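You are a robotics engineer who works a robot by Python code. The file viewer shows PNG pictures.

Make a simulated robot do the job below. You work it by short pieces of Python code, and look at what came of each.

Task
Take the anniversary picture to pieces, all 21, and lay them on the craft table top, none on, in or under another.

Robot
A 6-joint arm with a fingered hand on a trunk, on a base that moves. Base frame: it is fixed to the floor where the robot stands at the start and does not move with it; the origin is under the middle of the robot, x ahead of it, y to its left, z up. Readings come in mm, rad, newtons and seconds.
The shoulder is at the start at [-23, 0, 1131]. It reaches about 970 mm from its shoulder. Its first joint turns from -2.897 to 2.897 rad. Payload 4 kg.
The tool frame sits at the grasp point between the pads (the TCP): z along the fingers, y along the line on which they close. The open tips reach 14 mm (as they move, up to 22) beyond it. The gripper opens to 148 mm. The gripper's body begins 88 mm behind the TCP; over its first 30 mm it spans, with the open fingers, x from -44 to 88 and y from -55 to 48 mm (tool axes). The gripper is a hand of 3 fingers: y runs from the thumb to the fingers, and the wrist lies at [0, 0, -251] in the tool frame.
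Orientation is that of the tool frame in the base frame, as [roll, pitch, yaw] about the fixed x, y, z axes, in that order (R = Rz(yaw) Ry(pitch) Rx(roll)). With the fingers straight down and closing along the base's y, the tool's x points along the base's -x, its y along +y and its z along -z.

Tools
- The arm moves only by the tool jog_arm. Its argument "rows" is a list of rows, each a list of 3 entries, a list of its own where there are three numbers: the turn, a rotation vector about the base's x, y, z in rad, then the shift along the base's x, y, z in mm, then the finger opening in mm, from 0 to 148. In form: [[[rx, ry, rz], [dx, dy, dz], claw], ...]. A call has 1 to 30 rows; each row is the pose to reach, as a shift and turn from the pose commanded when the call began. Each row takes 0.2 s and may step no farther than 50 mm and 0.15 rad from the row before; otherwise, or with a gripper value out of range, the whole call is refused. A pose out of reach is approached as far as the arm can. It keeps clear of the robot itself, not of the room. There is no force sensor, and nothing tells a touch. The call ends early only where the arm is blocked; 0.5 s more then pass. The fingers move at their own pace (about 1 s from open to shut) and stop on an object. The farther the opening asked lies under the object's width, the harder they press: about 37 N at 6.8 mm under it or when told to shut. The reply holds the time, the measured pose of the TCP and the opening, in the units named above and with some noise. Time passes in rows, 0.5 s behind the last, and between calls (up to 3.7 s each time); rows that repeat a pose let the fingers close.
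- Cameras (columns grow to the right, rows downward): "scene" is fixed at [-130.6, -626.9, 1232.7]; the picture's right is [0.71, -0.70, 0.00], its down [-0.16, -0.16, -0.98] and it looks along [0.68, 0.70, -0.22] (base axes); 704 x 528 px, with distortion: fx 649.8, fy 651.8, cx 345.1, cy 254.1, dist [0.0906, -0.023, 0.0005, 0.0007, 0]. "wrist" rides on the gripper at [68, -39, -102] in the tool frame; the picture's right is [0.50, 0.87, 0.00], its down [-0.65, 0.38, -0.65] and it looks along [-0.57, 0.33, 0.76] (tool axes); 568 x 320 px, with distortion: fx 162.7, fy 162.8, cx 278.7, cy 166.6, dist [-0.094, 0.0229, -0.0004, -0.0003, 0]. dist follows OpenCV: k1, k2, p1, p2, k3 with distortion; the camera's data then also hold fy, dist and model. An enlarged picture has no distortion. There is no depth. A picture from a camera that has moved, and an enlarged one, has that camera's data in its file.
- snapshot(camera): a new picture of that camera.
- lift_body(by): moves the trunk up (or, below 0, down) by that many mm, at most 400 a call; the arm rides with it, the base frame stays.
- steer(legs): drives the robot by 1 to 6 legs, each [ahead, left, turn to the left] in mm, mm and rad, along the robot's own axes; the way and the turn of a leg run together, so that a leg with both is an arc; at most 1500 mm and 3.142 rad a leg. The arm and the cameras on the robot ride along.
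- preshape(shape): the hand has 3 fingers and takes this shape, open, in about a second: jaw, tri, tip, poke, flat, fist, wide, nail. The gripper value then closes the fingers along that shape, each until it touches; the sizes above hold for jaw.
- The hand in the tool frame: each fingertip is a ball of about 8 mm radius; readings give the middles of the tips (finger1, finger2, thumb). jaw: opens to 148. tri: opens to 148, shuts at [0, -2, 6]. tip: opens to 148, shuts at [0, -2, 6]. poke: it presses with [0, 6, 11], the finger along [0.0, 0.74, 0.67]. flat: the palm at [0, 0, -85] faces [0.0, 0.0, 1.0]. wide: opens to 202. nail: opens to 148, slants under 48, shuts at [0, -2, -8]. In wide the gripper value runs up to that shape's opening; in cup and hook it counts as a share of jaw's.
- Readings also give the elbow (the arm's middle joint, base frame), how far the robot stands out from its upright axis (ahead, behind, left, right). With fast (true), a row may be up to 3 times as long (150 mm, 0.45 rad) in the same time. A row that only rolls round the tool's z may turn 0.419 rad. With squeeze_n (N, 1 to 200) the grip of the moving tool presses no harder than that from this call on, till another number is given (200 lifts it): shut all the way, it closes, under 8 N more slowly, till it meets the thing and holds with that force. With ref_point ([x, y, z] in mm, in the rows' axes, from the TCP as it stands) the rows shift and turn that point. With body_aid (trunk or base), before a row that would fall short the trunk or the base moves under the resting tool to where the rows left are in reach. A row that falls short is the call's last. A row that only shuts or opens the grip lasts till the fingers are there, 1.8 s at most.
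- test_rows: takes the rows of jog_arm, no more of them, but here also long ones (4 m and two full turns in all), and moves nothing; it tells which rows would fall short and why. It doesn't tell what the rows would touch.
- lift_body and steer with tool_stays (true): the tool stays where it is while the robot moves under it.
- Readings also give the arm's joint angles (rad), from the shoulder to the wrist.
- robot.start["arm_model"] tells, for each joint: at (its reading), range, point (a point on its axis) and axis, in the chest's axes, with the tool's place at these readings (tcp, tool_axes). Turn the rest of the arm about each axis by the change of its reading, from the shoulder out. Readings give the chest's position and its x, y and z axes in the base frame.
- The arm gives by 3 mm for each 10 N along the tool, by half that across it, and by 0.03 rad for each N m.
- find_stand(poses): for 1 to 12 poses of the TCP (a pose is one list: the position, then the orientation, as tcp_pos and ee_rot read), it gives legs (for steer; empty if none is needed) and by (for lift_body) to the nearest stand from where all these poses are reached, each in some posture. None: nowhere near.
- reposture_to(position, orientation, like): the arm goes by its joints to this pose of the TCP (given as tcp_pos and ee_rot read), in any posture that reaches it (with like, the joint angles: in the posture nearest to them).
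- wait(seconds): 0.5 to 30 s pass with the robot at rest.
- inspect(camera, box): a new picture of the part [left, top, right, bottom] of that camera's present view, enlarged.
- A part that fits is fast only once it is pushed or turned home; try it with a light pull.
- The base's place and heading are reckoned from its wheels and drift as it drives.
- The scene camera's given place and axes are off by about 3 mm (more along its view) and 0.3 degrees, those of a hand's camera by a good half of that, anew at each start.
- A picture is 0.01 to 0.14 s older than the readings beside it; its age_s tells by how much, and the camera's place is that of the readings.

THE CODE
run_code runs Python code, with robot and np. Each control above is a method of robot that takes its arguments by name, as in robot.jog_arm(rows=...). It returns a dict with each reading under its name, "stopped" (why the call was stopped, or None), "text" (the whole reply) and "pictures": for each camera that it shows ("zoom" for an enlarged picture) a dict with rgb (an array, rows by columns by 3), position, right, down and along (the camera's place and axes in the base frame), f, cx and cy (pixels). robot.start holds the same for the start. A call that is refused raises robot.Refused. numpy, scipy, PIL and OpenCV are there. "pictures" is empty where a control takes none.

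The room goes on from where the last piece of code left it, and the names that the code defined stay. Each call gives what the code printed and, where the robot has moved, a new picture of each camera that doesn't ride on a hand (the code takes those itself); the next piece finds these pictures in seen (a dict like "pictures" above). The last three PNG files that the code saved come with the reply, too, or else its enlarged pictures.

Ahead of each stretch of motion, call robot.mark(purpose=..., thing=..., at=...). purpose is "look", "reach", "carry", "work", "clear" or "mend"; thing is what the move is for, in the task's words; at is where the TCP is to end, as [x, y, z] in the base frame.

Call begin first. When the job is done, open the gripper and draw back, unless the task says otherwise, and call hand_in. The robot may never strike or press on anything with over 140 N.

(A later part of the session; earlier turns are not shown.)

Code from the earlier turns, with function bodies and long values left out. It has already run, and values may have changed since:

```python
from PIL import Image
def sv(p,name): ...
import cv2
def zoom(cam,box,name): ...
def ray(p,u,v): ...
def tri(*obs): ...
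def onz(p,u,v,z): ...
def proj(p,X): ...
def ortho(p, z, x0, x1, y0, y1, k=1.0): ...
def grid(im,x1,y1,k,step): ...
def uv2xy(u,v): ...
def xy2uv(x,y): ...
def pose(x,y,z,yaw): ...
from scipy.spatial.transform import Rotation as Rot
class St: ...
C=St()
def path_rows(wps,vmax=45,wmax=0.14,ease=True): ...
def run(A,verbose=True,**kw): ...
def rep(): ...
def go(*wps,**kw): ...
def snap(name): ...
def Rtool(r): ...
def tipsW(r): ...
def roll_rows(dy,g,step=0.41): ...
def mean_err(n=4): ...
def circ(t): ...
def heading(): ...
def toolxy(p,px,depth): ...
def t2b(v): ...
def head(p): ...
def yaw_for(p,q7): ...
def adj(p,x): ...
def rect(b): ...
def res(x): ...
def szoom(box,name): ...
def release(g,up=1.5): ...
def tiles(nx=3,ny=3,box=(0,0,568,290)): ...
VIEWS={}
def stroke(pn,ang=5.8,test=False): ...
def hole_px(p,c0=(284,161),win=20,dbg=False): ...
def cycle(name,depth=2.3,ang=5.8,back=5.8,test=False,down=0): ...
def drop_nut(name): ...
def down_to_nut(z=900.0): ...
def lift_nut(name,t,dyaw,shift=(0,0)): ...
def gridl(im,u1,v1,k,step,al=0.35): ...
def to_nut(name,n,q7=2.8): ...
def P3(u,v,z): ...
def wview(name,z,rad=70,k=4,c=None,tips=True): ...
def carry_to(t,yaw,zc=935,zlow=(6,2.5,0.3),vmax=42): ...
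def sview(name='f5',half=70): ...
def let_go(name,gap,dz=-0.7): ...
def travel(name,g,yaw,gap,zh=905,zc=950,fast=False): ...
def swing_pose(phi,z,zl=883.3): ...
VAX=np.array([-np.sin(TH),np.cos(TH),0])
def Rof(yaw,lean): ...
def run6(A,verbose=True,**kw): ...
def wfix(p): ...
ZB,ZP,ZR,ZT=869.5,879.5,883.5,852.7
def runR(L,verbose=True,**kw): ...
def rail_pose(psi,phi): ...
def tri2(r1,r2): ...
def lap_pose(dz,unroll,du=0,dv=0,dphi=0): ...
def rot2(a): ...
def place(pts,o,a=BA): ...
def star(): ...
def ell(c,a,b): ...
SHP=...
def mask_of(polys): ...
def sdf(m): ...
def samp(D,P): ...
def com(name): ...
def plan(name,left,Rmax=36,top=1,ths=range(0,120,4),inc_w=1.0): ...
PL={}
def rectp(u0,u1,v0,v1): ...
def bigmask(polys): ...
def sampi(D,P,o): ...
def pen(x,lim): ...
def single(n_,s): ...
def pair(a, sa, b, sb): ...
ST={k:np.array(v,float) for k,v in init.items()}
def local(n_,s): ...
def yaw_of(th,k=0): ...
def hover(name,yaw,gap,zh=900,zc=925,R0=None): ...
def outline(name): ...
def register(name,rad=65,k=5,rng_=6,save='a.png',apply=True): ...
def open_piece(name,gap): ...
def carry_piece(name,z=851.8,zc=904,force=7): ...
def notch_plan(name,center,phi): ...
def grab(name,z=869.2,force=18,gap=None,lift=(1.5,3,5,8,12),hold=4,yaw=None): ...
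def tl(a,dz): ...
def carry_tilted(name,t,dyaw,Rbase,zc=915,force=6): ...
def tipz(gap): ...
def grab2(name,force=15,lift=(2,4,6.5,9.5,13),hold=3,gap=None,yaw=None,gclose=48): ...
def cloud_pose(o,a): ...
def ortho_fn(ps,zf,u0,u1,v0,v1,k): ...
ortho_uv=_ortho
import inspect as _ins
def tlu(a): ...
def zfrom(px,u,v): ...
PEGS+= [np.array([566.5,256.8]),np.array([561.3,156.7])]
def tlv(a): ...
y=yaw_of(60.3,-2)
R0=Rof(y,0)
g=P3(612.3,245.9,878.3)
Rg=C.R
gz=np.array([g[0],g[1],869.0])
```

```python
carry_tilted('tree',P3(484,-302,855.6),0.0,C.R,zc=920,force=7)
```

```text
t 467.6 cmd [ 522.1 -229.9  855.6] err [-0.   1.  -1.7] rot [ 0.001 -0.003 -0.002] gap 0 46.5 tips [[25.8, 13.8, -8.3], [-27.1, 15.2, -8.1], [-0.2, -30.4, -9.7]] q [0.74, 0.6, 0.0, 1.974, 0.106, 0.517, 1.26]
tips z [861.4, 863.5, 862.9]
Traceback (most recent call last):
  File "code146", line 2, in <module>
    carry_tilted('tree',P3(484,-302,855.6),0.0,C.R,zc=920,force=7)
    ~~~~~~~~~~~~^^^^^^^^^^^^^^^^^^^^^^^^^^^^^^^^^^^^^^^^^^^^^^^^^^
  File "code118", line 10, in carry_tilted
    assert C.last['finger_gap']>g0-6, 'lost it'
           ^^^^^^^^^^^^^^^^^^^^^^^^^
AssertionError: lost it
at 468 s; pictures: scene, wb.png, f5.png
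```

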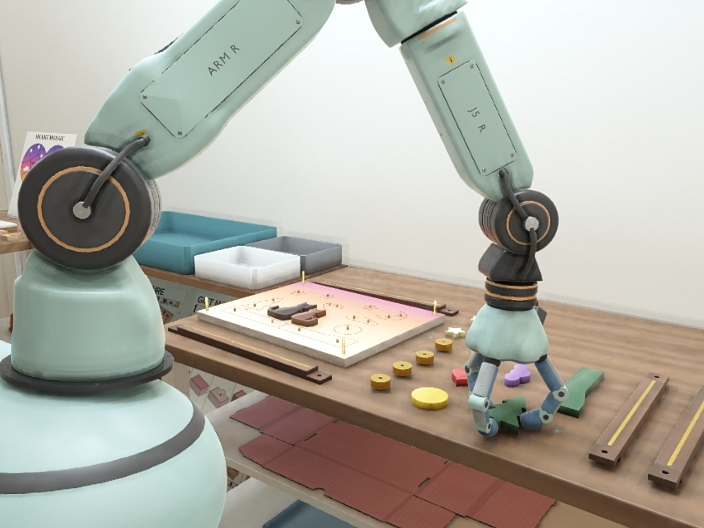

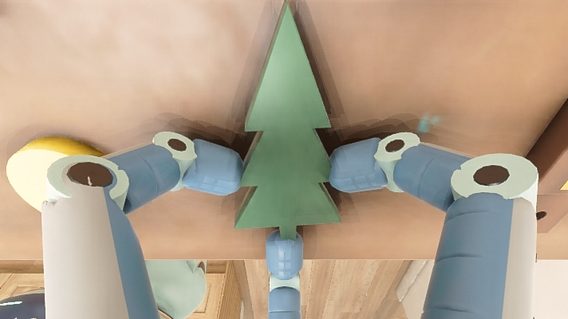

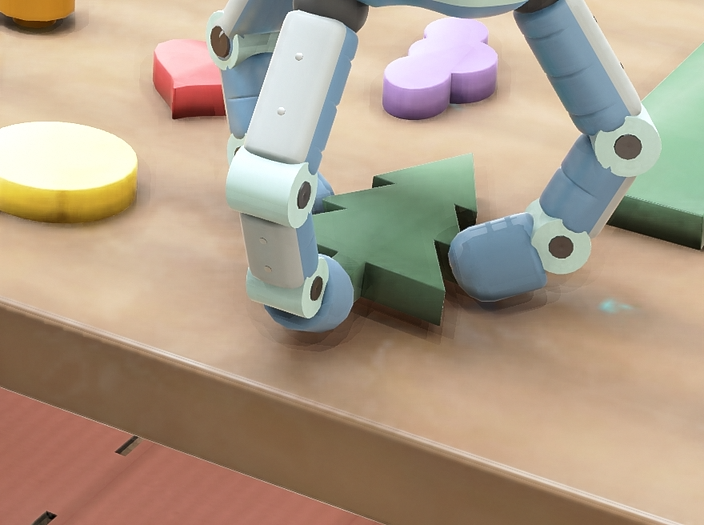

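```python
seen_=set()
for l in C.log:
    if l[2]>0 and abs(l[2]-l[5])<2.5:
        key=(l[7],round(l[2]))
        if key in seen_: continue
        seen_.add(key)
out={}
for l in C.log:
    if l[2]>0 and abs(l[2]-l[5])<2.5:
        T=np.array(l[6]); out.setdefault((l[7],int(round(l[2]))),[]).append([np.hypot(T[:,0],T[:,1]).mean(),T[:,2].mean()])
for k in sorted(out): print(k,np.round(np.mean(out[k],0),1),len(out[k]))
# shift the cats' outlines by the latest registration
print(SHP['black cat'][0].round(1).tolist()); print(SHP['brown cat'][0].round(1).tolist())
p=szoom([235,280,345,340],'f5')
```

```text
('jaw', 36) [26.   5.6] 3
('jaw', 37) [24.7  5.2] 21
('jaw', 38) [26.5  5.9] 3
('jaw', 40) [27.6  5.8] 5
('jaw', 41) [28.3  6. ] 2
('jaw', 42) [28.8  5.7] 1
('jaw', 44) [29.8  6.2] 5
('jaw', 46) [31.1  6.2] 2
('jaw', 48) [32.   5.9] 1
('jaw', 50) [32.2  6. ] 1
('jaw', 51) [33.7  6.3] 1
('jaw', 52) [33.7  6.4] 2
('jaw', 53) [33.7  6. ] 2
('jaw', 54) [34.3  6.2] 2
('jaw', 56) [36.2  6.3] 2
('nail', 34) [24.5 -8.6] 1
('nail', 36) [25.5 -8. ] 3
('nail', 37) [26.6 -8. ] 1
('nail', 42) [30.7 -7.4] 1
('nail', 44) [30.3 -7.7] 4
('nail', 45) [30.1 -7.7] 3
('nail', 48) [31.3 -8.6] 2
('nail', 50) [32.8 -7.1] 2
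('nail', 51) [33.5 -6.2] 1
('nail', 52) [33.8 -6. ] 2
('nail', 54) [34.4 -4.4] 1
('nail', 57) [35.8 -2.9] 1
('nail', 58) [36.8 -2.5] 5
[[661.6, 166.8], [654.0, 158.0], [654.0, 151.0], [660.8, 142.4], [644.0, 141.6], [636.0, 143.5], [631.0, 148.0], [616.0, 144.0], [596.0, 141.0], [586.0, 143.0], [580.0, 150.0], [580.0, 184.0], [592.0, 196.0], [608.0, 196.0], [612.0, 191.0], [608.0, 188.0], [594.0, 189.0], [588.0, 180.0], [596.0, 177.0], [612.0, 174.0], [632.0, 164.0], [637.0, 167.5], [644.0, 168.5]]
[[647.3, 127.7], [639.5, 120.0], [639.3, 113.0], [646.0, 106.7], [630.0, 106.0], [621.0, 109.0], [612.0, 104.5], [600.0, 101.2], [586.7, 100.0], [583.7, 96.7], [589.0, 92.0], [599.0, 92.0], [603.0, 90.0], [600.0, 86.7], [586.7, 86.7], [578.0, 96.0], [578.0, 125.0], [586.7, 131.3], [600.0, 131.7], [612.0, 128.5], [621.0, 124.7], [631.7, 128.7]]
at 468 s; pictures: f5.png
```

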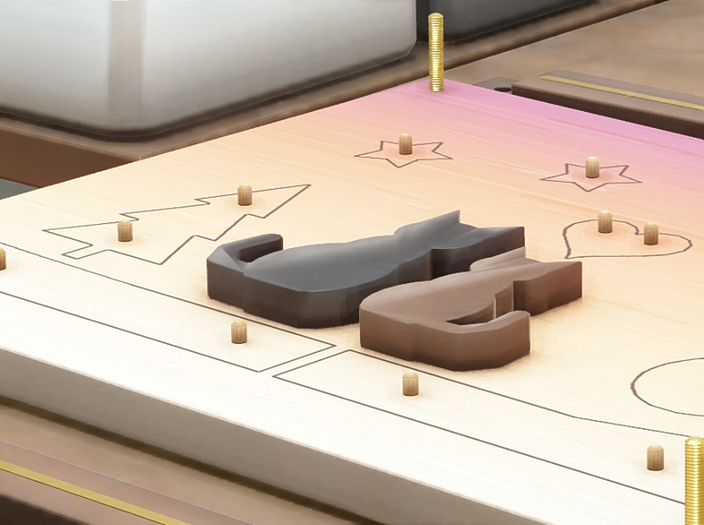

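```python
for px in [(125,238),(245,201)]:
    q=onz(p,*px,869.6); PEGS.append(np.array(xy2uv(*q[:2]))+[1.5,0]); print(PEGS[-1])
SHP['pegs']=[ell(q-[1.5,0],2.5,2.5) for q in PEGS]
src=_ins.getsource(plan).replace('def plan(','def plan2(').replace('for s_ in (8,16,24,30):','for s_ in (4,9):').replace('for f_ in (0,.5,1):','for f_ in np.linspace(0,1,7):').replace('gs=np.arange(-24,24.1,1.5)','gs=np.arange(-27,27.1,1.0)').replace('np.clip(Ra-32,0,None)*2+0.6*','np.clip(Ra-32,0,None)*0.1+0.3*')
exec(src)
RES={}
for nm,other in [('brown cat','black cat'),('black cat','brown cat')]:
    RES[nm]=plan2(nm,[other,'pegs'],Rmax=58,top=6,ths=range(0,120,3))
    for r in RES[nm]: print(r)
```

```text
[608.68542318 247.78472867]
[657.59716402 246.15069007]
{'name': 'brown cat', 'cost': np.float64(32.8), 'th': 12, 'C': array([604.7,  99. ]), 'R': array([49. , 44.5, 20.5]), 'Ra': np.float64(53.5), 'inc': array([18.,  4., 19.]), 'clr': np.float64(5.9), 'own': np.float64(3.7), 'marg': np.float64(8.6)}
{'name': 'brown cat', 'cost': np.float64(33.4), 'th': 15, 'C': array([604.7, 103. ]), 'R': array([44.5, 41.5, 24.5]), 'Ra': np.float64(49.0), 'inc': array([23.,  7., 17.]), 'clr': np.float64(5.5), 'own': np.float64(2.8), 'marg': np.float64(10.5)}
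{'name': 'brown cat', 'cost': np.float64(34.7), 'th': 18, 'C': array([603.7, 100. ]), 'R': array([46.5, 43. , 21. ]), 'Ra': np.float64(51.0), 'inc': array([21., 21., 19.]), 'clr': np.float64(8.1), 'own': np.float64(3.0), 'marg': np.float64(8.2)}
{'name': 'brown cat', 'cost': np.float64(39.7), 'th': 9, 'C': array([602.7,  98. ]), 'R': array([51. , 43.5, 20. ]), 'Ra': np.float64(55.5), 'inc': array([24.,  4., 21.]), 'clr': np.float64(5.3), 'own': np.float64(3.6), 'marg': np.float64(7.3)}
{'name': 'brown cat', 'cost': np.float64(49.9), 'th': 21, 'C': array([604.7,  98. ]), 'R': array([46.5, 43.5, 18.5]), 'Ra': np.float64(51.0), 'inc': array([18., 32., 32.]), 'clr': np.float64(5.9), 'own': np.float64(3.2), 'marg': np.float64(6.5)}
{'name': 'brown cat', 'cost': np.float64(60.3), 'th': 6, 'C': array([601.7, 100. ]), 'R': array([51.5, 41.5, 22.5]), 'Ra': np.float64(56.0), 'inc': array([24.,  1., 24.]), 'clr': np.float64(2.3), 'own': np.float64(3.5), 'marg': np.float64(8.4)}
{'name': 'black cat', 'cost': np.float64(34.8), 'th': 99, 'C': array([613. , 174.4]), 'R': array([29., 48., 52.]), 'Ra': np.float64(56.5), 'inc': array([22.,  4., 22.]), 'clr': np.float64(5.9), 'own': np.float64(2.9), 'marg': np.float64(12.1)}
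{'name': 'black cat', 'cost': np.float64(37.6), 'th': 102, 'C': array([611. , 173.4]), 'R': array([30.5, 46. , 54. ]), 'Ra': np.float64(58.5), 'inc': array([12.,  3., 17.]), 'clr': np.float64(3.9), 'own': np.float64(3.3), 'marg': np.float64(12.6)}
{'name': 'black cat', 'cost': np.float64(43.0), 'th': 87, 'C': array([621. , 167.4]), 'R': array([10., 51., 54.]), 'Ra': np.float64(58.5), 'inc': array([24., 11., 19.]), 'clr': np.float64(5.6), 'own': np.float64(3.4), 'marg': np.float64(8.0)}
{'name': 'black cat', 'cost': np.float64(43.4), 'th': 105, 'C': array([606. , 171.4]), 'R': array([33., 41., 58.]), 'Ra': np.float64(62.5), 'inc': array([15.,  5., 19.]), 'clr': np.float64(3.6), 'own': np.float64(3.1), 'marg': np.float64(12.9)}
{'name': 'black cat', 'cost': np.float64(46.1), 'th': 84, 'C': array([628. , 165.4]), 'R': array([ 8., 56., 47.]), 'Ra': np.float64(60.5), 'inc': array([17., 17., 18.]), 'clr': np.float64(5.2), 'own': np.float64(3.4), 'marg': np.float64(2.2)}
{'name': 'black cat', 'cost': np.float64(56.4), 'th': 90, 'C': array([622. , 168.4]), 'R': array([ 8.5, 52. , 53. ]), 'Ra': np.float64(57.5), 'inc': array([27., 11., 34.]), 'clr': np.float64(4.9), 'own': np.float64(3.1), 'marg': np.float64(6.8)}
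at 468 s; pictures: none, as the robot has not moved
```

```python
def drawplan(r,k=4,u1=700,v1=230,size=(170,200)):
    o=np.full((size[0]*k,size[1]*k,3),255,np.uint8)
    f=lambda P: np.c_[(v1-P[:,1])*k,(u1-P[:,0])*k].astype(np.int32)
    for nm,col in [('black cat',(60,60,60)),('brown cat',(150,100,70)),('pegs',(200,150,0))]:
        for P in SHP[nm]: cv2.fillPoly(o,[f(P)],col)
    for j in range(3):
        a=np.radians(r['th']+120*j); d=np.array([np.cos(a),np.sin(a)])
        for R_,col,rr in ((r['R'][j],(255,0,0),7.5),(r['Ra'],(0,0,255),10)):
            c=f((r['C']+R_*d)[None])[0]; cv2.circle(o,tuple(int(x) for x in c),int(rr*k),col,1)
        cv2.polylines(o,[f(np.array([r['C'],r['C']+r['Ra']*d]))],False,(0,160,0),1)
    c=f(com(r['name'])[None])[0]; cv2.circle(o,tuple(int(x) for x in c),4,(255,255,255),-1)
    return o
ims=[drawplan(r,3) for r in RES['brown cat'][:2]+RES['black cat'][:2]]
Image.fromarray(np.vstack([np.hstack(ims[:2]),np.hstack(ims[2:])])).save('a.png')
```

```text
at 468 s; pictures: a.png
```

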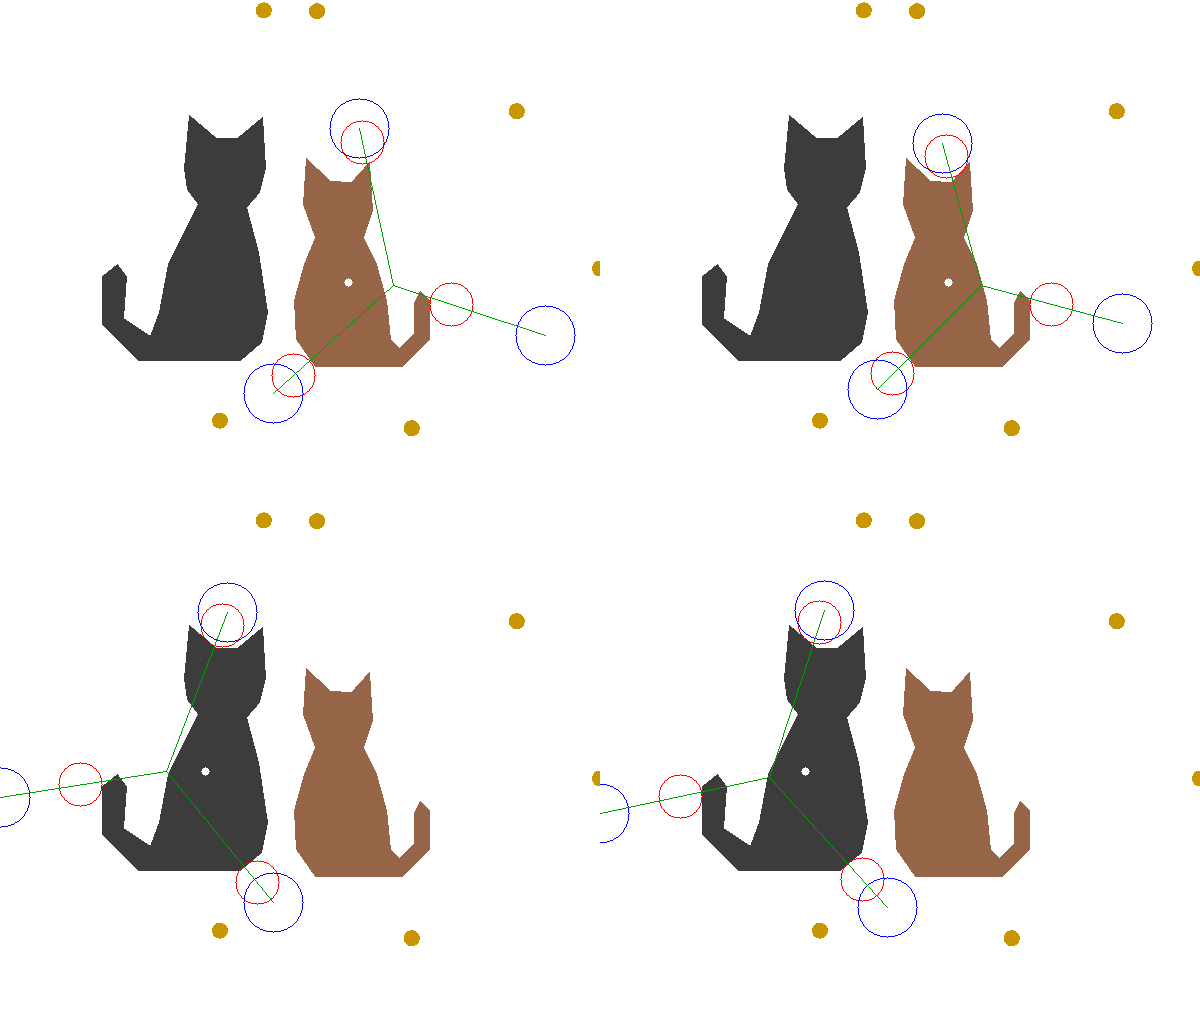

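```python
robot.mark(purpose='carry',thing='tree',at=(C.p-[0,0,3.8]).tolist())
runR([(C.p-[0,0,3.8],C.R,0)],verbose=False)
robot.mark(purpose='clear',thing='tree',at=[C.p[0],C.p[1],885])
runR([(C.p+[0,0,3.5],C.R,53),(C.p+[0,0,8],C.R,60)])
zoom('wrist',[150,50,410,235],'wb')
PL['brown cat']=dict(name='brown cat',th=15,C=np.array([603.5,104.5]),Ra=50.5)
hover('brown cat',yaw_of(15,-1),85,zh=922,zc=930,R0=C.R)
register('brown cat',rad=80,k=4)
sview('f5',70)
```

```text
t 469.1 cmd [ 522.1 -229.9  859.8] err [ 0.2 -0.7 -1.1] rot [ 0.001 -0.    -0.002] gap 60 54.9 tips [[32.1, 18.8, -1.1], [-33.1, 18.9, -2.0], [-0.5, -35.3, -3.2]] q [0.742, 0.59, 0.0, 1.976, 0.105, 0.524, 1.262]
t 472.0 cmd [582.4 189.5 922. ] err [ 1.4 -0.6  0.7] rot [0.001 0.004 0.001] gap 85.0 84.0 tips [[43.0, 25.0, 5.7], [-44.8, 24.5, 5.3], [0.3, -49.6, 6.4]] q [-0.215, 0.421, 0.0, 1.976, -0.044, 0.627, 1.031]
register brown cat 24.3 -2.5 0.0
at 472 s; pictures: scene, wb.png, a.png, f5.png
```

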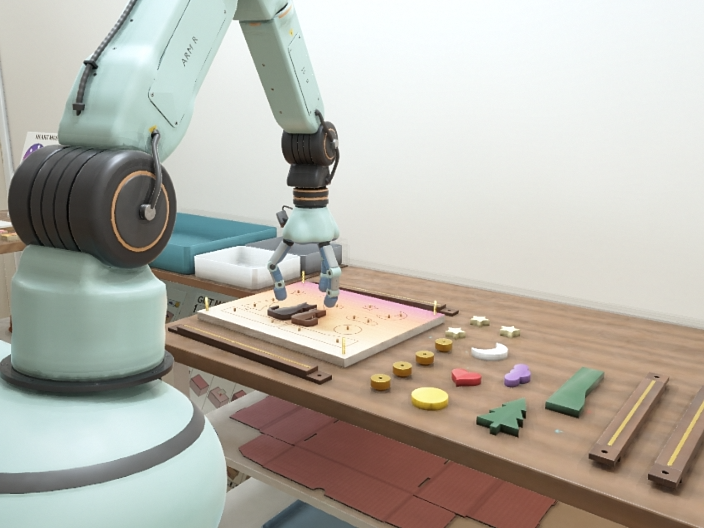

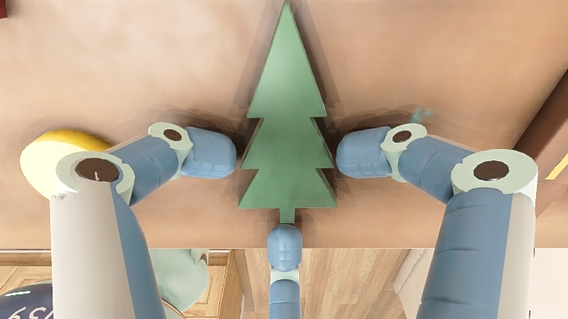

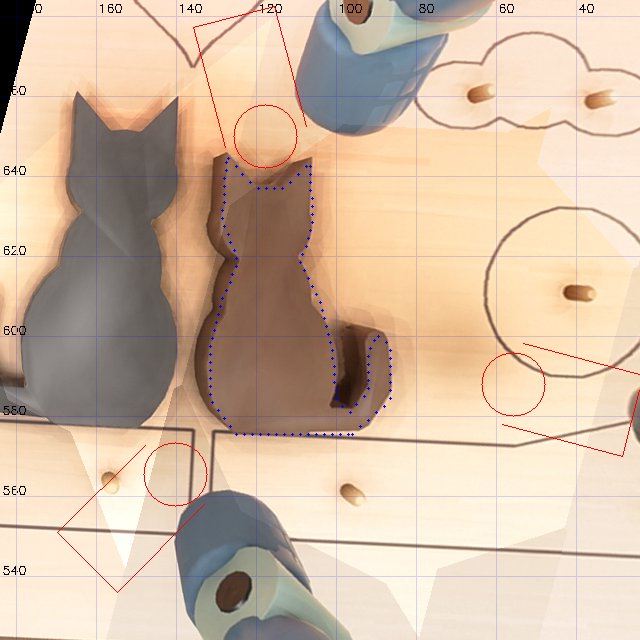

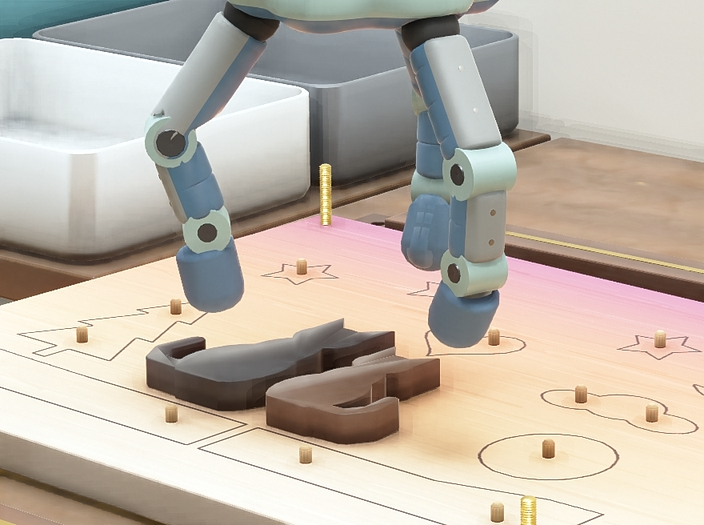

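```python
g=P3(601.6,104.5,882.3)
robot.mark(purpose='reach',thing='brown cat',at=g.tolist())
r=robot.preshape(shape='tip'); print(r['text'][:600]); C.last=r; C.g=148
y=C.yaw
run([[g[0],g[1],z_,y,gp] for z_,gp in ((919,120),(912,95),(903,88),(898,88))])
register('brown cat',rad=70,k=5)
sview('f5',55)
```

```text
clock: 472.9
tcp_pos: [583.9, 188.6, 922.7]
ee_rot: [-3.138, 0.0, 0.928]
finger_gap: 145.0
shape: tip
fingertips: [[70.9, 40.7, 5.7], [-70.1, 39.4, 6.6], [-0.6, -81.9, 5.6]]
joint angles: [-0.213, 0.419, 0.0, 1.977, -0.04, 0.623, 1.03]
elbow: [367.6, 102.4, 1432.0]
trunk travel left (down, up): [-280.0, 37.0]
robot x, y, heading: [178.6, 32.7, 0.141]
stands out: [515.0, 274.0, 335.0, 260.0]
chest position: [124.7, 26.0, 1134.0]
chest axes: [[0.9818, 0.1419, -0.1265], [-0.143, 0.9897, 0.0], [0.1252, 0.0181, 0.992]]
t 474.2 cmd [580.5 189.2 898. ] err [ 0.2 -1.6 -2.1] rot err [ 0.004  0.    -0.001] gap 88.0 94.8 tips [[46.3, 26.5, 6.5], [-44.4, 26.7, 5.7], [0.5, -58.1, 5.8]] q7 1.033
register brown cat 21.9 -3.0 1.0
at 474 s; pictures: scene, a.png, f5.png
```

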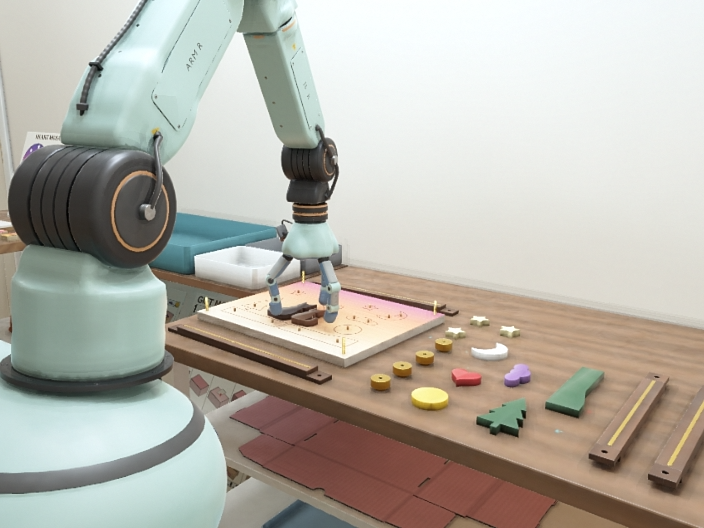

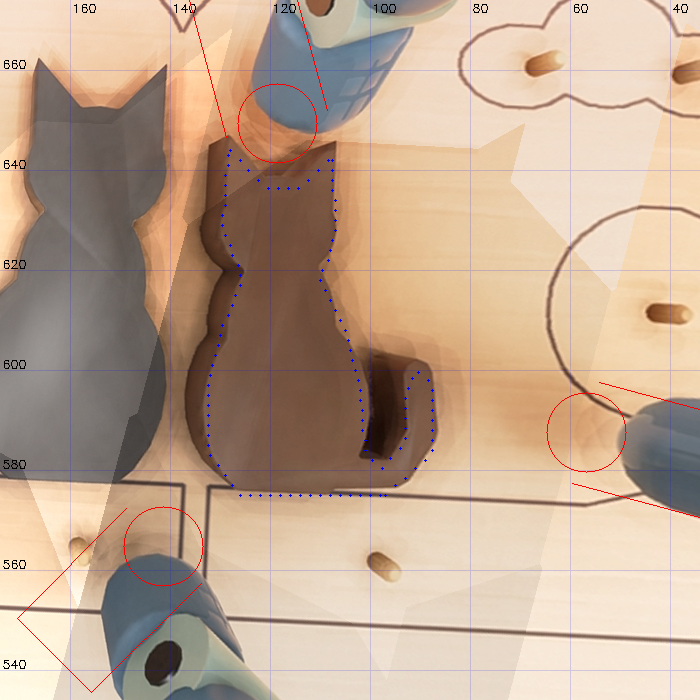

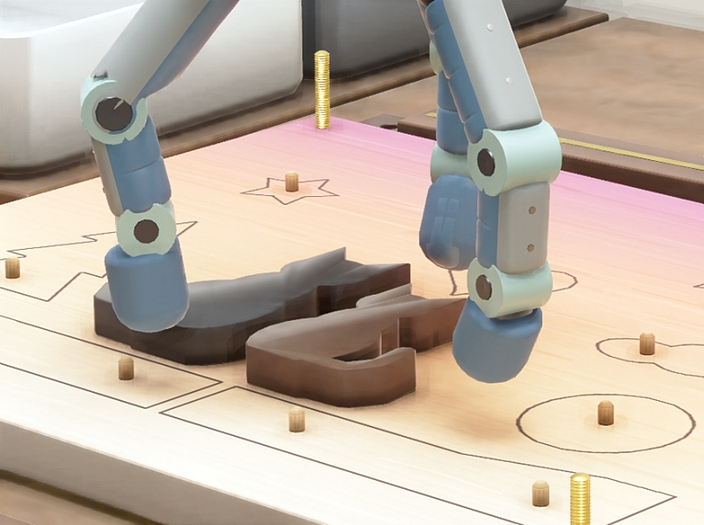

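```python
g=P3(602.6,104.9,882.3)
robot.mark(purpose='reach',thing='brown cat',at=g.tolist())
run([[g[0],g[1],z_,y,88] for z_ in (894,887,883.5,882.3)])
print('tips',[(xy2uv(*t[:2]).round(1),round(float(t[2]),1)) for t in tipsW(C.last)])
zoom('wrist',[160,60,400,245],'wa'); sview(half=50)
wview('a',ZP,rad=70,k=5)
```

```text
t 475.3 cmd [581.5 189.8 882.3] err [ 1.5 -0.3 -0.1] rot err [0.004 0.001 0.   ] gap 88.0 88.2 tips [[44.4, 25.7, 6.4], [-44.4, 26.7, 5.7], [0.8, -52.5, 6.5]] q7 1.038
tips [(array([653.6, 117.7]), 875.7), (array([591.6,  54.1]), 876.4), (array([567.5, 142.1]), 875.9)]
at 475 s; pictures: scene, wa.png, f5.png, a.png
```

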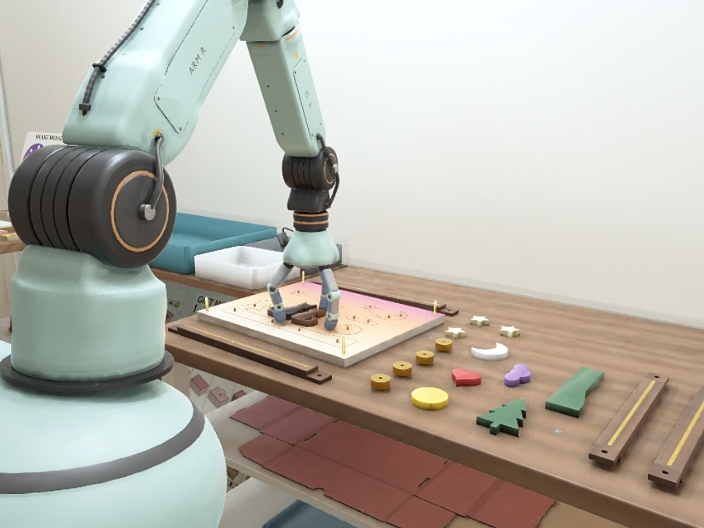

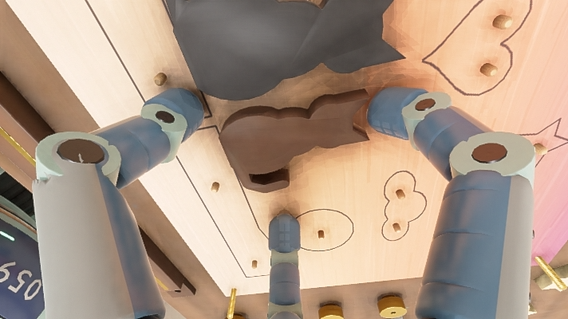

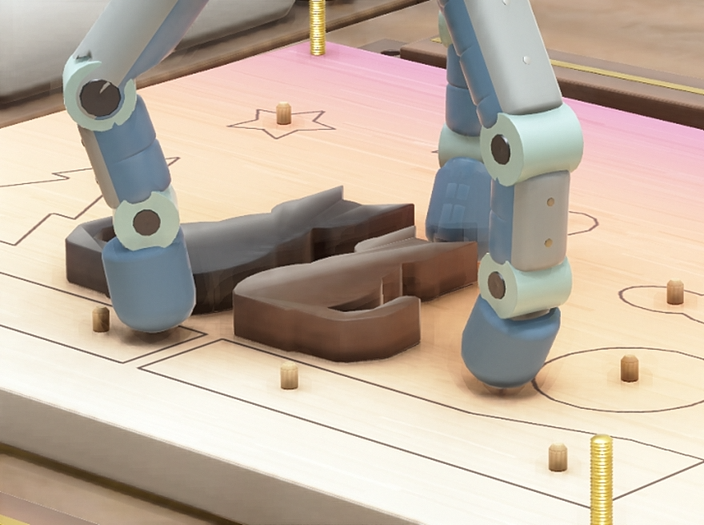

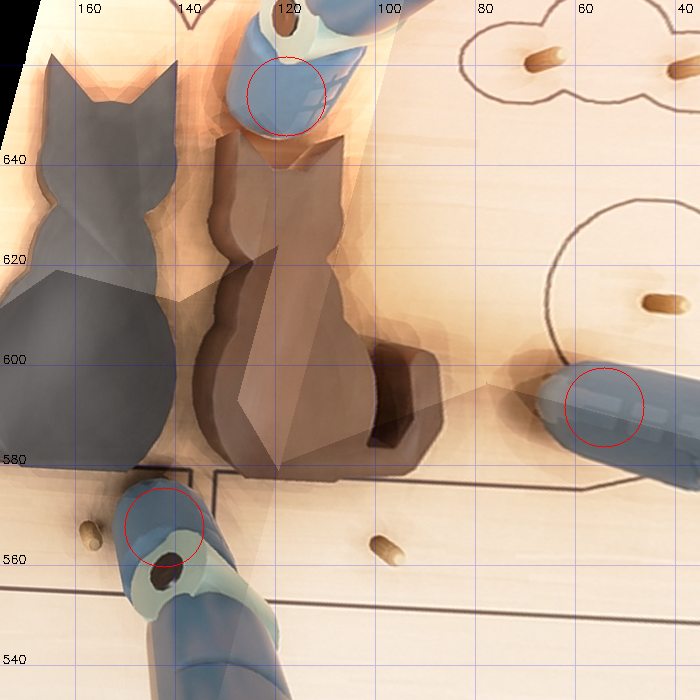

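```python
run([[*g,y,0]]*2,squeeze_n=5)
print('tips',[(xy2uv(*t[:2]).round(1),round(float(t[2]),1)) for t in tipsW(C.last)])
zoom('wrist',[160,60,400,245],'wa'); sview(half=50)
wview('a',ZP,rad=70,k=5)
```

```text
t 477.0 cmd [581.5 189.8 882.3] err [ 1.4 -0.1  0. ] rot err [0.003 0.    0.   ] gap 0.0 63.0 tips [[39.0, 22.8, 5.5], [-28.2, 16.1, 5.8], [-0.4, -41.1, 6.1]] q7 1.037
tips [(array([647.7, 116.1]), 876.7), (array([595.4,  73.3]), 876.5), (array([574.6, 133.4]), 876.3)]
at 477 s; pictures: scene, wa.png, f5.png, a.png
```

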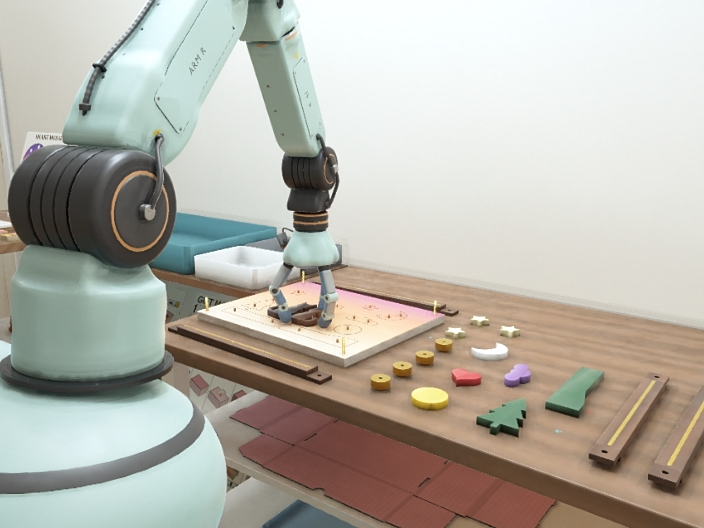

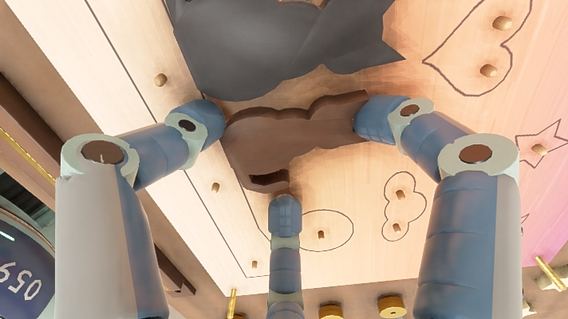

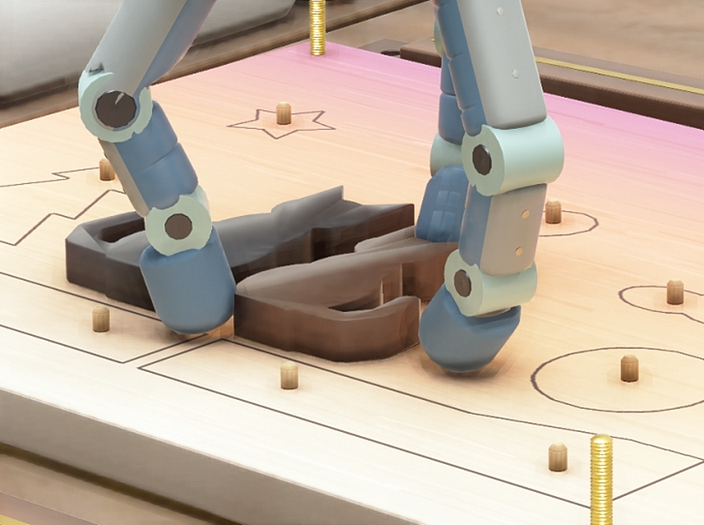

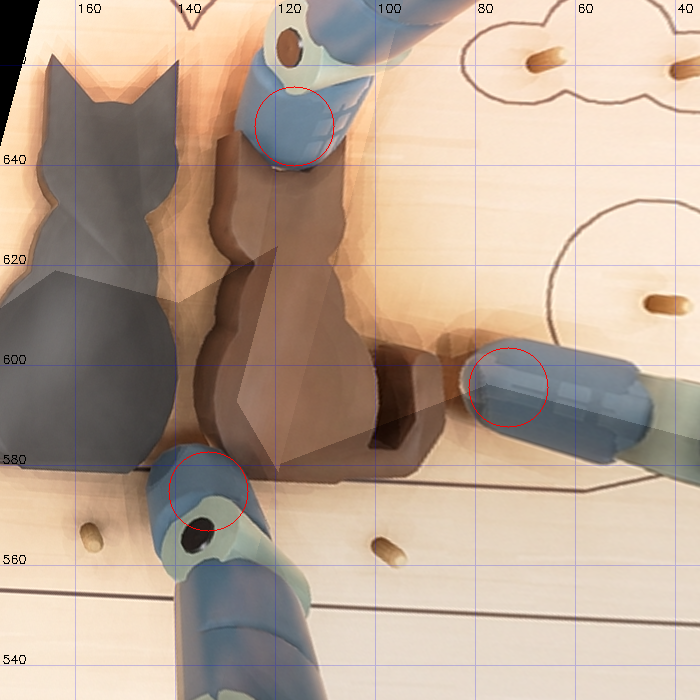

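```python
run([[*g,y,0]]*2,squeeze_n=16)
print('tips',[(xy2uv(*t[:2]).round(1),round(float(t[2]),1)) for t in tipsW(C.last)])
zoom('wrist',[160,60,400,245],'wa')
T=np.array(C.last['fingertips']); assert np.hypot(*T[1,:2])<29.5
robot.mark(purpose='work',thing='brown cat',at=[g[0],g[1],g[2]+12])
run([[g[0],g[1],g[2]+k,y,0] for k in (2,4.5,7.5,12)])
print('tips',[(xy2uv(*t[:2]).round(1),round(float(t[2]),1)) for t in tipsW(C.last)])
zoom('wrist',[160,60,400,245],'wb'); sview(half=50)
```

```text
t 477.9 cmd [581.5 189.8 882.3] err [ 1.5  0.  -0.3] rot err [0.003 0.    0.   ] gap 0.0 57.1 tips [[36.5, 21.1, 6.7], [-20.1, 12.0, 5.5], [0.4, -40.2, 5.6]] q7 1.037
tips [(array([644.8, 115.6]), 875.2), (array([598.4,  82. ]), 876.5), (array([575.9, 133.4]), 876.5)]
t 479.1 cmd [581.5 189.8 894.3] err [ 1.  -1.8 -0.3] rot err [0.003 0.    0.   ] gap 0.0 56.6 tips [[36.4, 21.5, 5.4], [-20.0, 11.6, 4.4], [0.9, -39.5, 5.8]] q7 1.033
tips [(array([644.3, 113.6]), 888.5), (array([597.4,  80.7]), 889.6), (array([576. , 131.6]), 888.3)]
at 479 s; pictures: scene, wa.png, wb.png, f5.png
```

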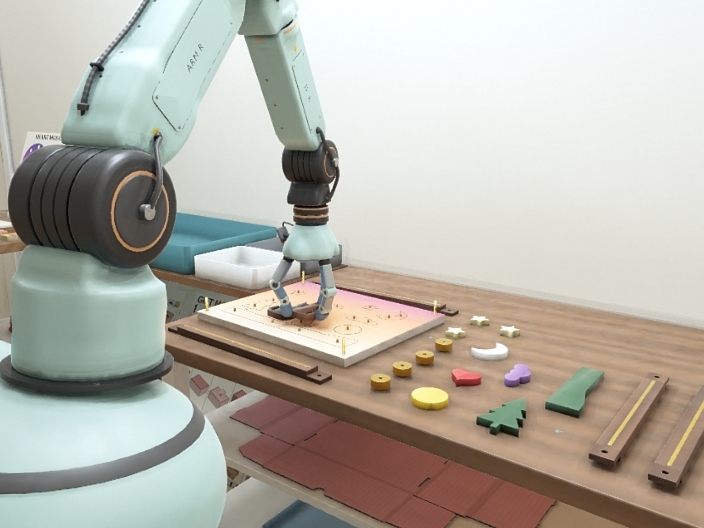

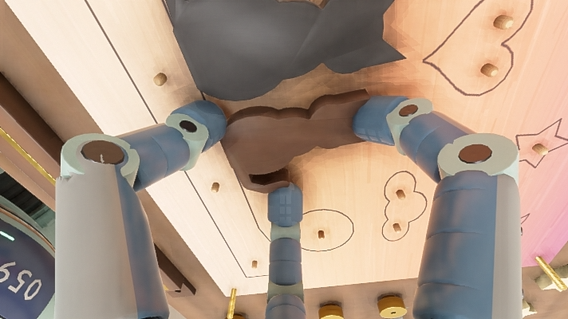

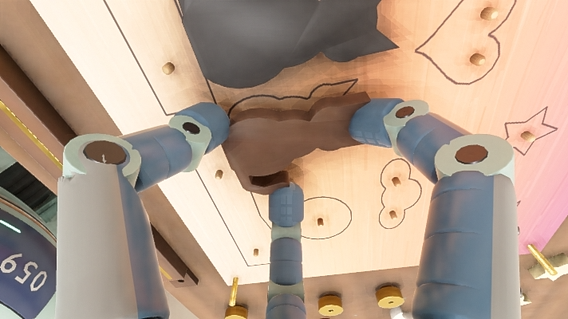

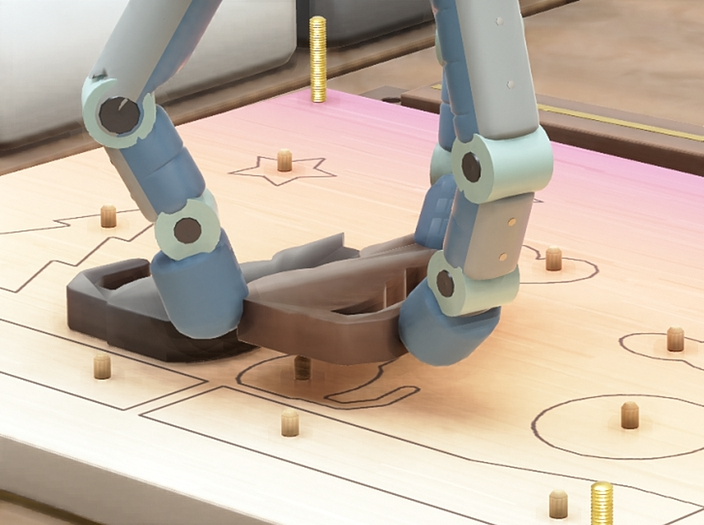

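```python
ST['brown cat']=np.array([788.,-245.,0.])
carry_piece('brown cat',z=865.6,zc=916,force=8)
p=szoom([235,280,345,340],'f6')
```

```text
t 482.3 cmd [ 814.9 -130.1  865.6] err [ 1.3 -0.3 -0.5] rot err [-0.001 -0.004  0.001] gap 0.0 57.8 tips [[36.6, 21.5, 5.7], [-21.3, 12.1, 4.5], [-0.7, -39.2, 6.1]] q7 0.377
tips z [859.6, 860.5, 859.0]
at 482 s; pictures: scene, wb.png, f5.png, f6.png
```

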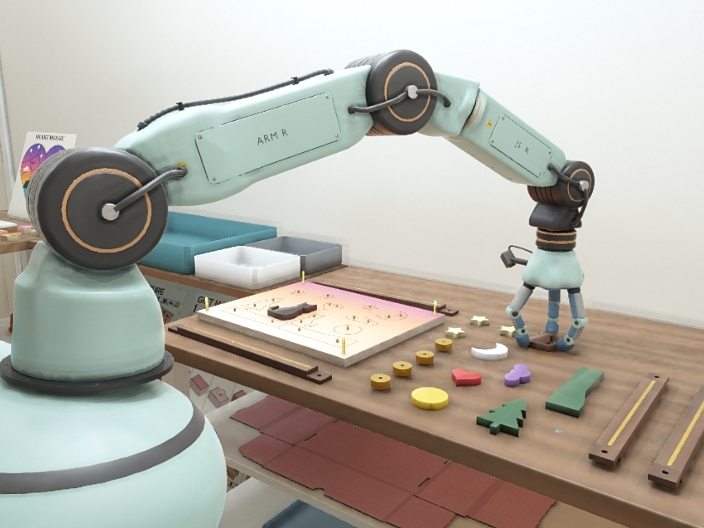

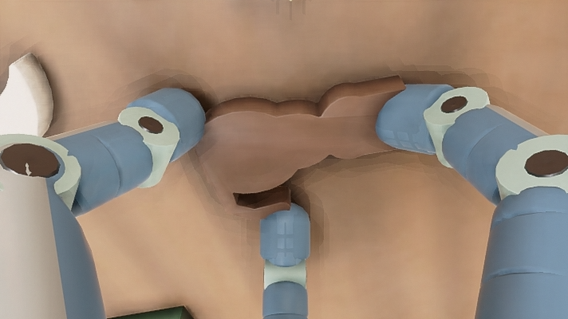

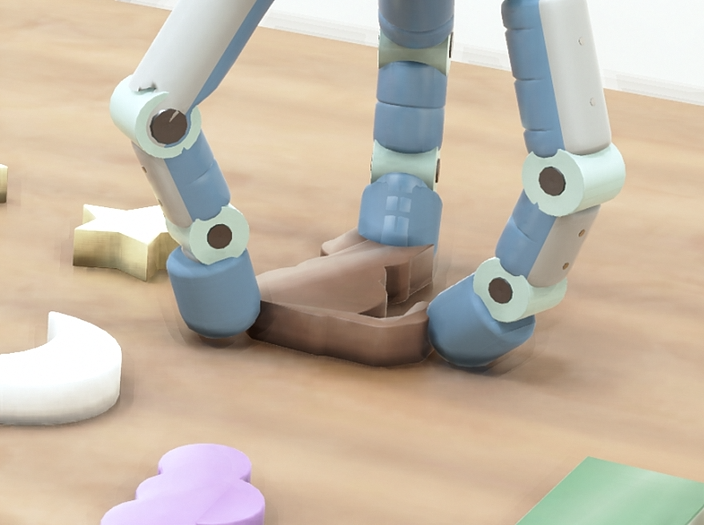

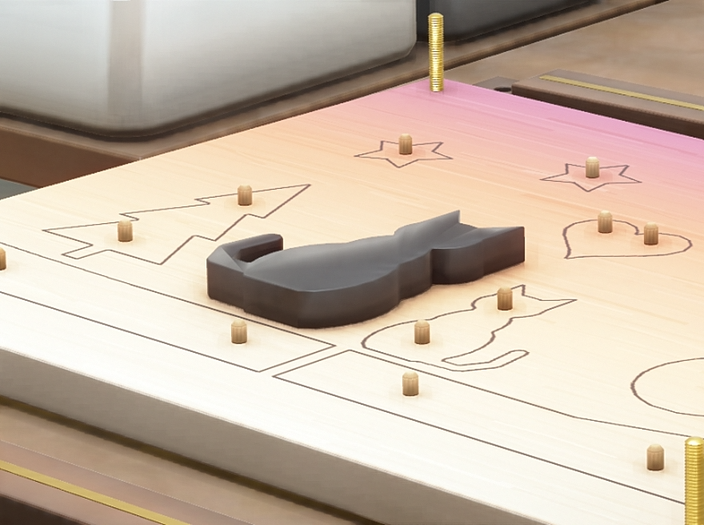

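```python
for px in [(422,340),(505,306)]:
    q=onz(p,*px,869.6); PEGS.append(np.array(xy2uv(*q[:2]))+[1.5,0]); print(PEGS[-1])
SHP['pegs']=[ell(q-[1.5,0],2.5,2.5) for q in PEGS]
# refresh the black cat's outline from the closest wrist view
im=ortho_uv(VIEWS['tree']+VIEWS['brown cat'][:0],ZP,565,675,125,215,6)
im2=ortho_uv(VIEWS['black strip'],ZP,565,675,125,215,6)
RES['black cat']=plan2('black cat',['pegs'],Rmax=58,top=10,ths=range(0,120,3))
for r in RES['black cat']: print(r)
SHP_b=SHP['brown cat']; SHP['brown cat']=[]
c=dict(name='black cat',th=102,C=np.array([610.,170.]),R=np.array([34,43,53.]),Ra=58.5)
ims=[drawplan(r,3) for r in RES['black cat'][:3]+[c]]
SHP['brown cat']=SHP_b
Image.fromarray(np.vstack([np.hstack(ims[:2]),np.hstack(ims[2:])])).save('a.png')
```

```text
[591.82568248 117.29156031]
[628.17134878 118.56745834]
{'name': 'black cat', 'cost': np.float64(26.9), 'th': 48, 'C': array([603. , 166.4]), 'R': array([18.5, 30.5, 32. ]), 'Ra': np.float64(36.5), 'inc': array([12., 12.,  9.]), 'clr': np.float64(5.4), 'own': np.float64(3.7), 'marg': np.float64(1.3)}
{'name': 'black cat', 'cost': np.float64(27.0), 'th': 102, 'C': array([612. , 172.4]), 'R': array([31.5, 46. , 52.5]), 'Ra': np.float64(57.0), 'inc': array([12.,  1., 16.]), 'clr': np.float64(6.3), 'own': np.float64(3.3), 'marg': np.float64(13.5)}
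{'name': 'black cat', 'cost': np.float64(27.5), 'th': 51, 'C': array([605. , 167.4]), 'R': array([16.5, 32.5, 32.5]), 'Ra': np.float64(37.0), 'inc': array([ 9.,  9., 10.]), 'clr': np.float64(4.4), 'own': np.float64(3.3), 'marg': np.float64(2.9)}
{'name': 'black cat', 'cost': np.float64(28.4), 'th': 105, 'C': array([611. , 169.4]), 'R': array([35. , 43.5, 52.5]), 'Ra': np.float64(57.0), 'inc': array([15.,  6., 18.]), 'clr': np.float64(9.8), 'own': np.float64(3.2), 'marg': np.float64(15.5)}
{'name': 'black cat', 'cost': np.float64(29.4), 'th': 45, 'C': array([598. , 178.4]), 'R': array([26., 26., 44.]), 'Ra': np.float64(48.5), 'inc': array([10., 10.,  7.]), 'clr': np.float64(5.2), 'own': np.float64(3.3), 'marg': np.float64(-0.7)}
{'name': 'black cat', 'cost': np.float64(29.8), 'th': 54, 'C': array([610. , 172.4]), 'R': array([ 9.5, 37. , 36.5]), 'Ra': np.float64(41.5), 'inc': array([ 7.,  6., 10.]), 'clr': np.float64(4.0), 'own': np.float64(3.3), 'marg': np.float64(6.6)}
{'name': 'black cat', 'cost': np.float64(30.5), 'th': 108, 'C': array([610. , 166.4]), 'R': array([38.5, 40. , 52.5]), 'Ra': np.float64(57.0), 'inc': array([18., 20., 20.]), 'clr': np.float64(6.3), 'own': np.float64(3.1), 'marg': np.float64(17.1)}
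{'name': 'black cat', 'cost': np.float64(32.0), 'th': 42, 'C': array([597. , 178.4]), 'R': array([27., 25., 44.]), 'Ra': np.float64(48.5), 'inc': array([10., 11.,  3.]), 'clr': np.float64(6.0), 'own': np.float64(3.4), 'marg': np.float64(-2.2)}
{'name': 'black cat', 'cost': np.float64(33.9), 'th': 60, 'C': array([600. , 178.4]), 'R': array([26., 27., 46.]), 'Ra': np.float64(50.5), 'inc': array([15.,  0., 15.]), 'clr': np.float64(4.2), 'own': np.float64(3.1), 'marg': np.float64(6.3)}
{'name': 'black cat', 'cost': np.float64(34.3), 'th': 57, 'C': array([602. , 181.4]), 'R': array([22., 29., 48.]), 'Ra': np.float64(52.5), 'inc': array([14.,  5., 12.]), 'clr': np.float64(4.1), 'own': np.float64(3.3), 'marg': np.float64(7.1)}
at 482 s; pictures: a.png
```

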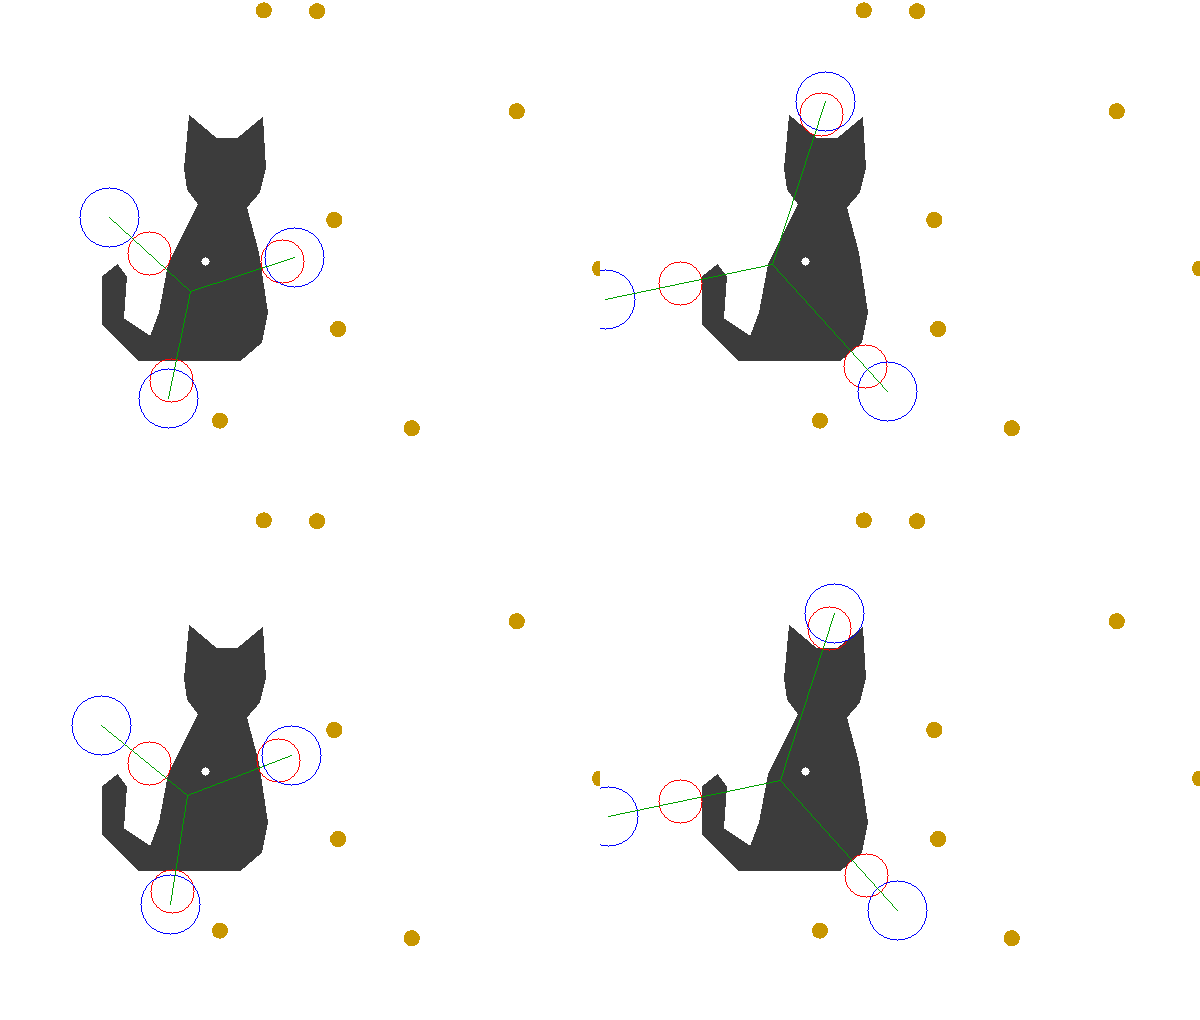

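```python
robot.mark(purpose='clear',thing='brown cat',at=[C.p[0],C.p[1],896])
run([[C.p[0],C.p[1],C.p[2]+0.7,C.yaw,84]],verbose=True,squeeze_n=16)
zoom('wrist',[150,50,410,235],'wb')
T=np.array(C.last['fingertips']); assert np.hypot(T[:,0],T[:,1]).min()>45
PL['black cat']=dict(name='black cat',th=103.5,C=np.array([611.,170.3]),Ra=58.5)
hover('black cat',yaw_of(103.5,-2),101,zh=905,zc=925)
register('black cat',rad=80,k=4)
sview('f5',70)
```

```text
t 483.5 cmd [ 814.9 -130.1  866.3] err [ 0.6 -0.4 -0.9] rot err [-0.001 -0.002  0.001] gap 84.0 84.5 tips [[43.7, 24.9, 5.6], [-43.3, 24.4, 5.9], [-0.2, -49.4, 5.9]] q7 0.379
t 486.5 cmd [580.5 255.7 905. ] err [ 0.5 -0.1  0.7] rot err [ 0.002  0.003 -0.001] gap 101.0 100.1 tips [[51.2, 29.6, 6.2], [-50.5, 28.3, 5.8], [0.1, -57.6, 6.5]] q7 1.737
register black cat 18.7 -2.0 -1.0
at 487 s; pictures: scene, wb.png, a.png, f5.png
```

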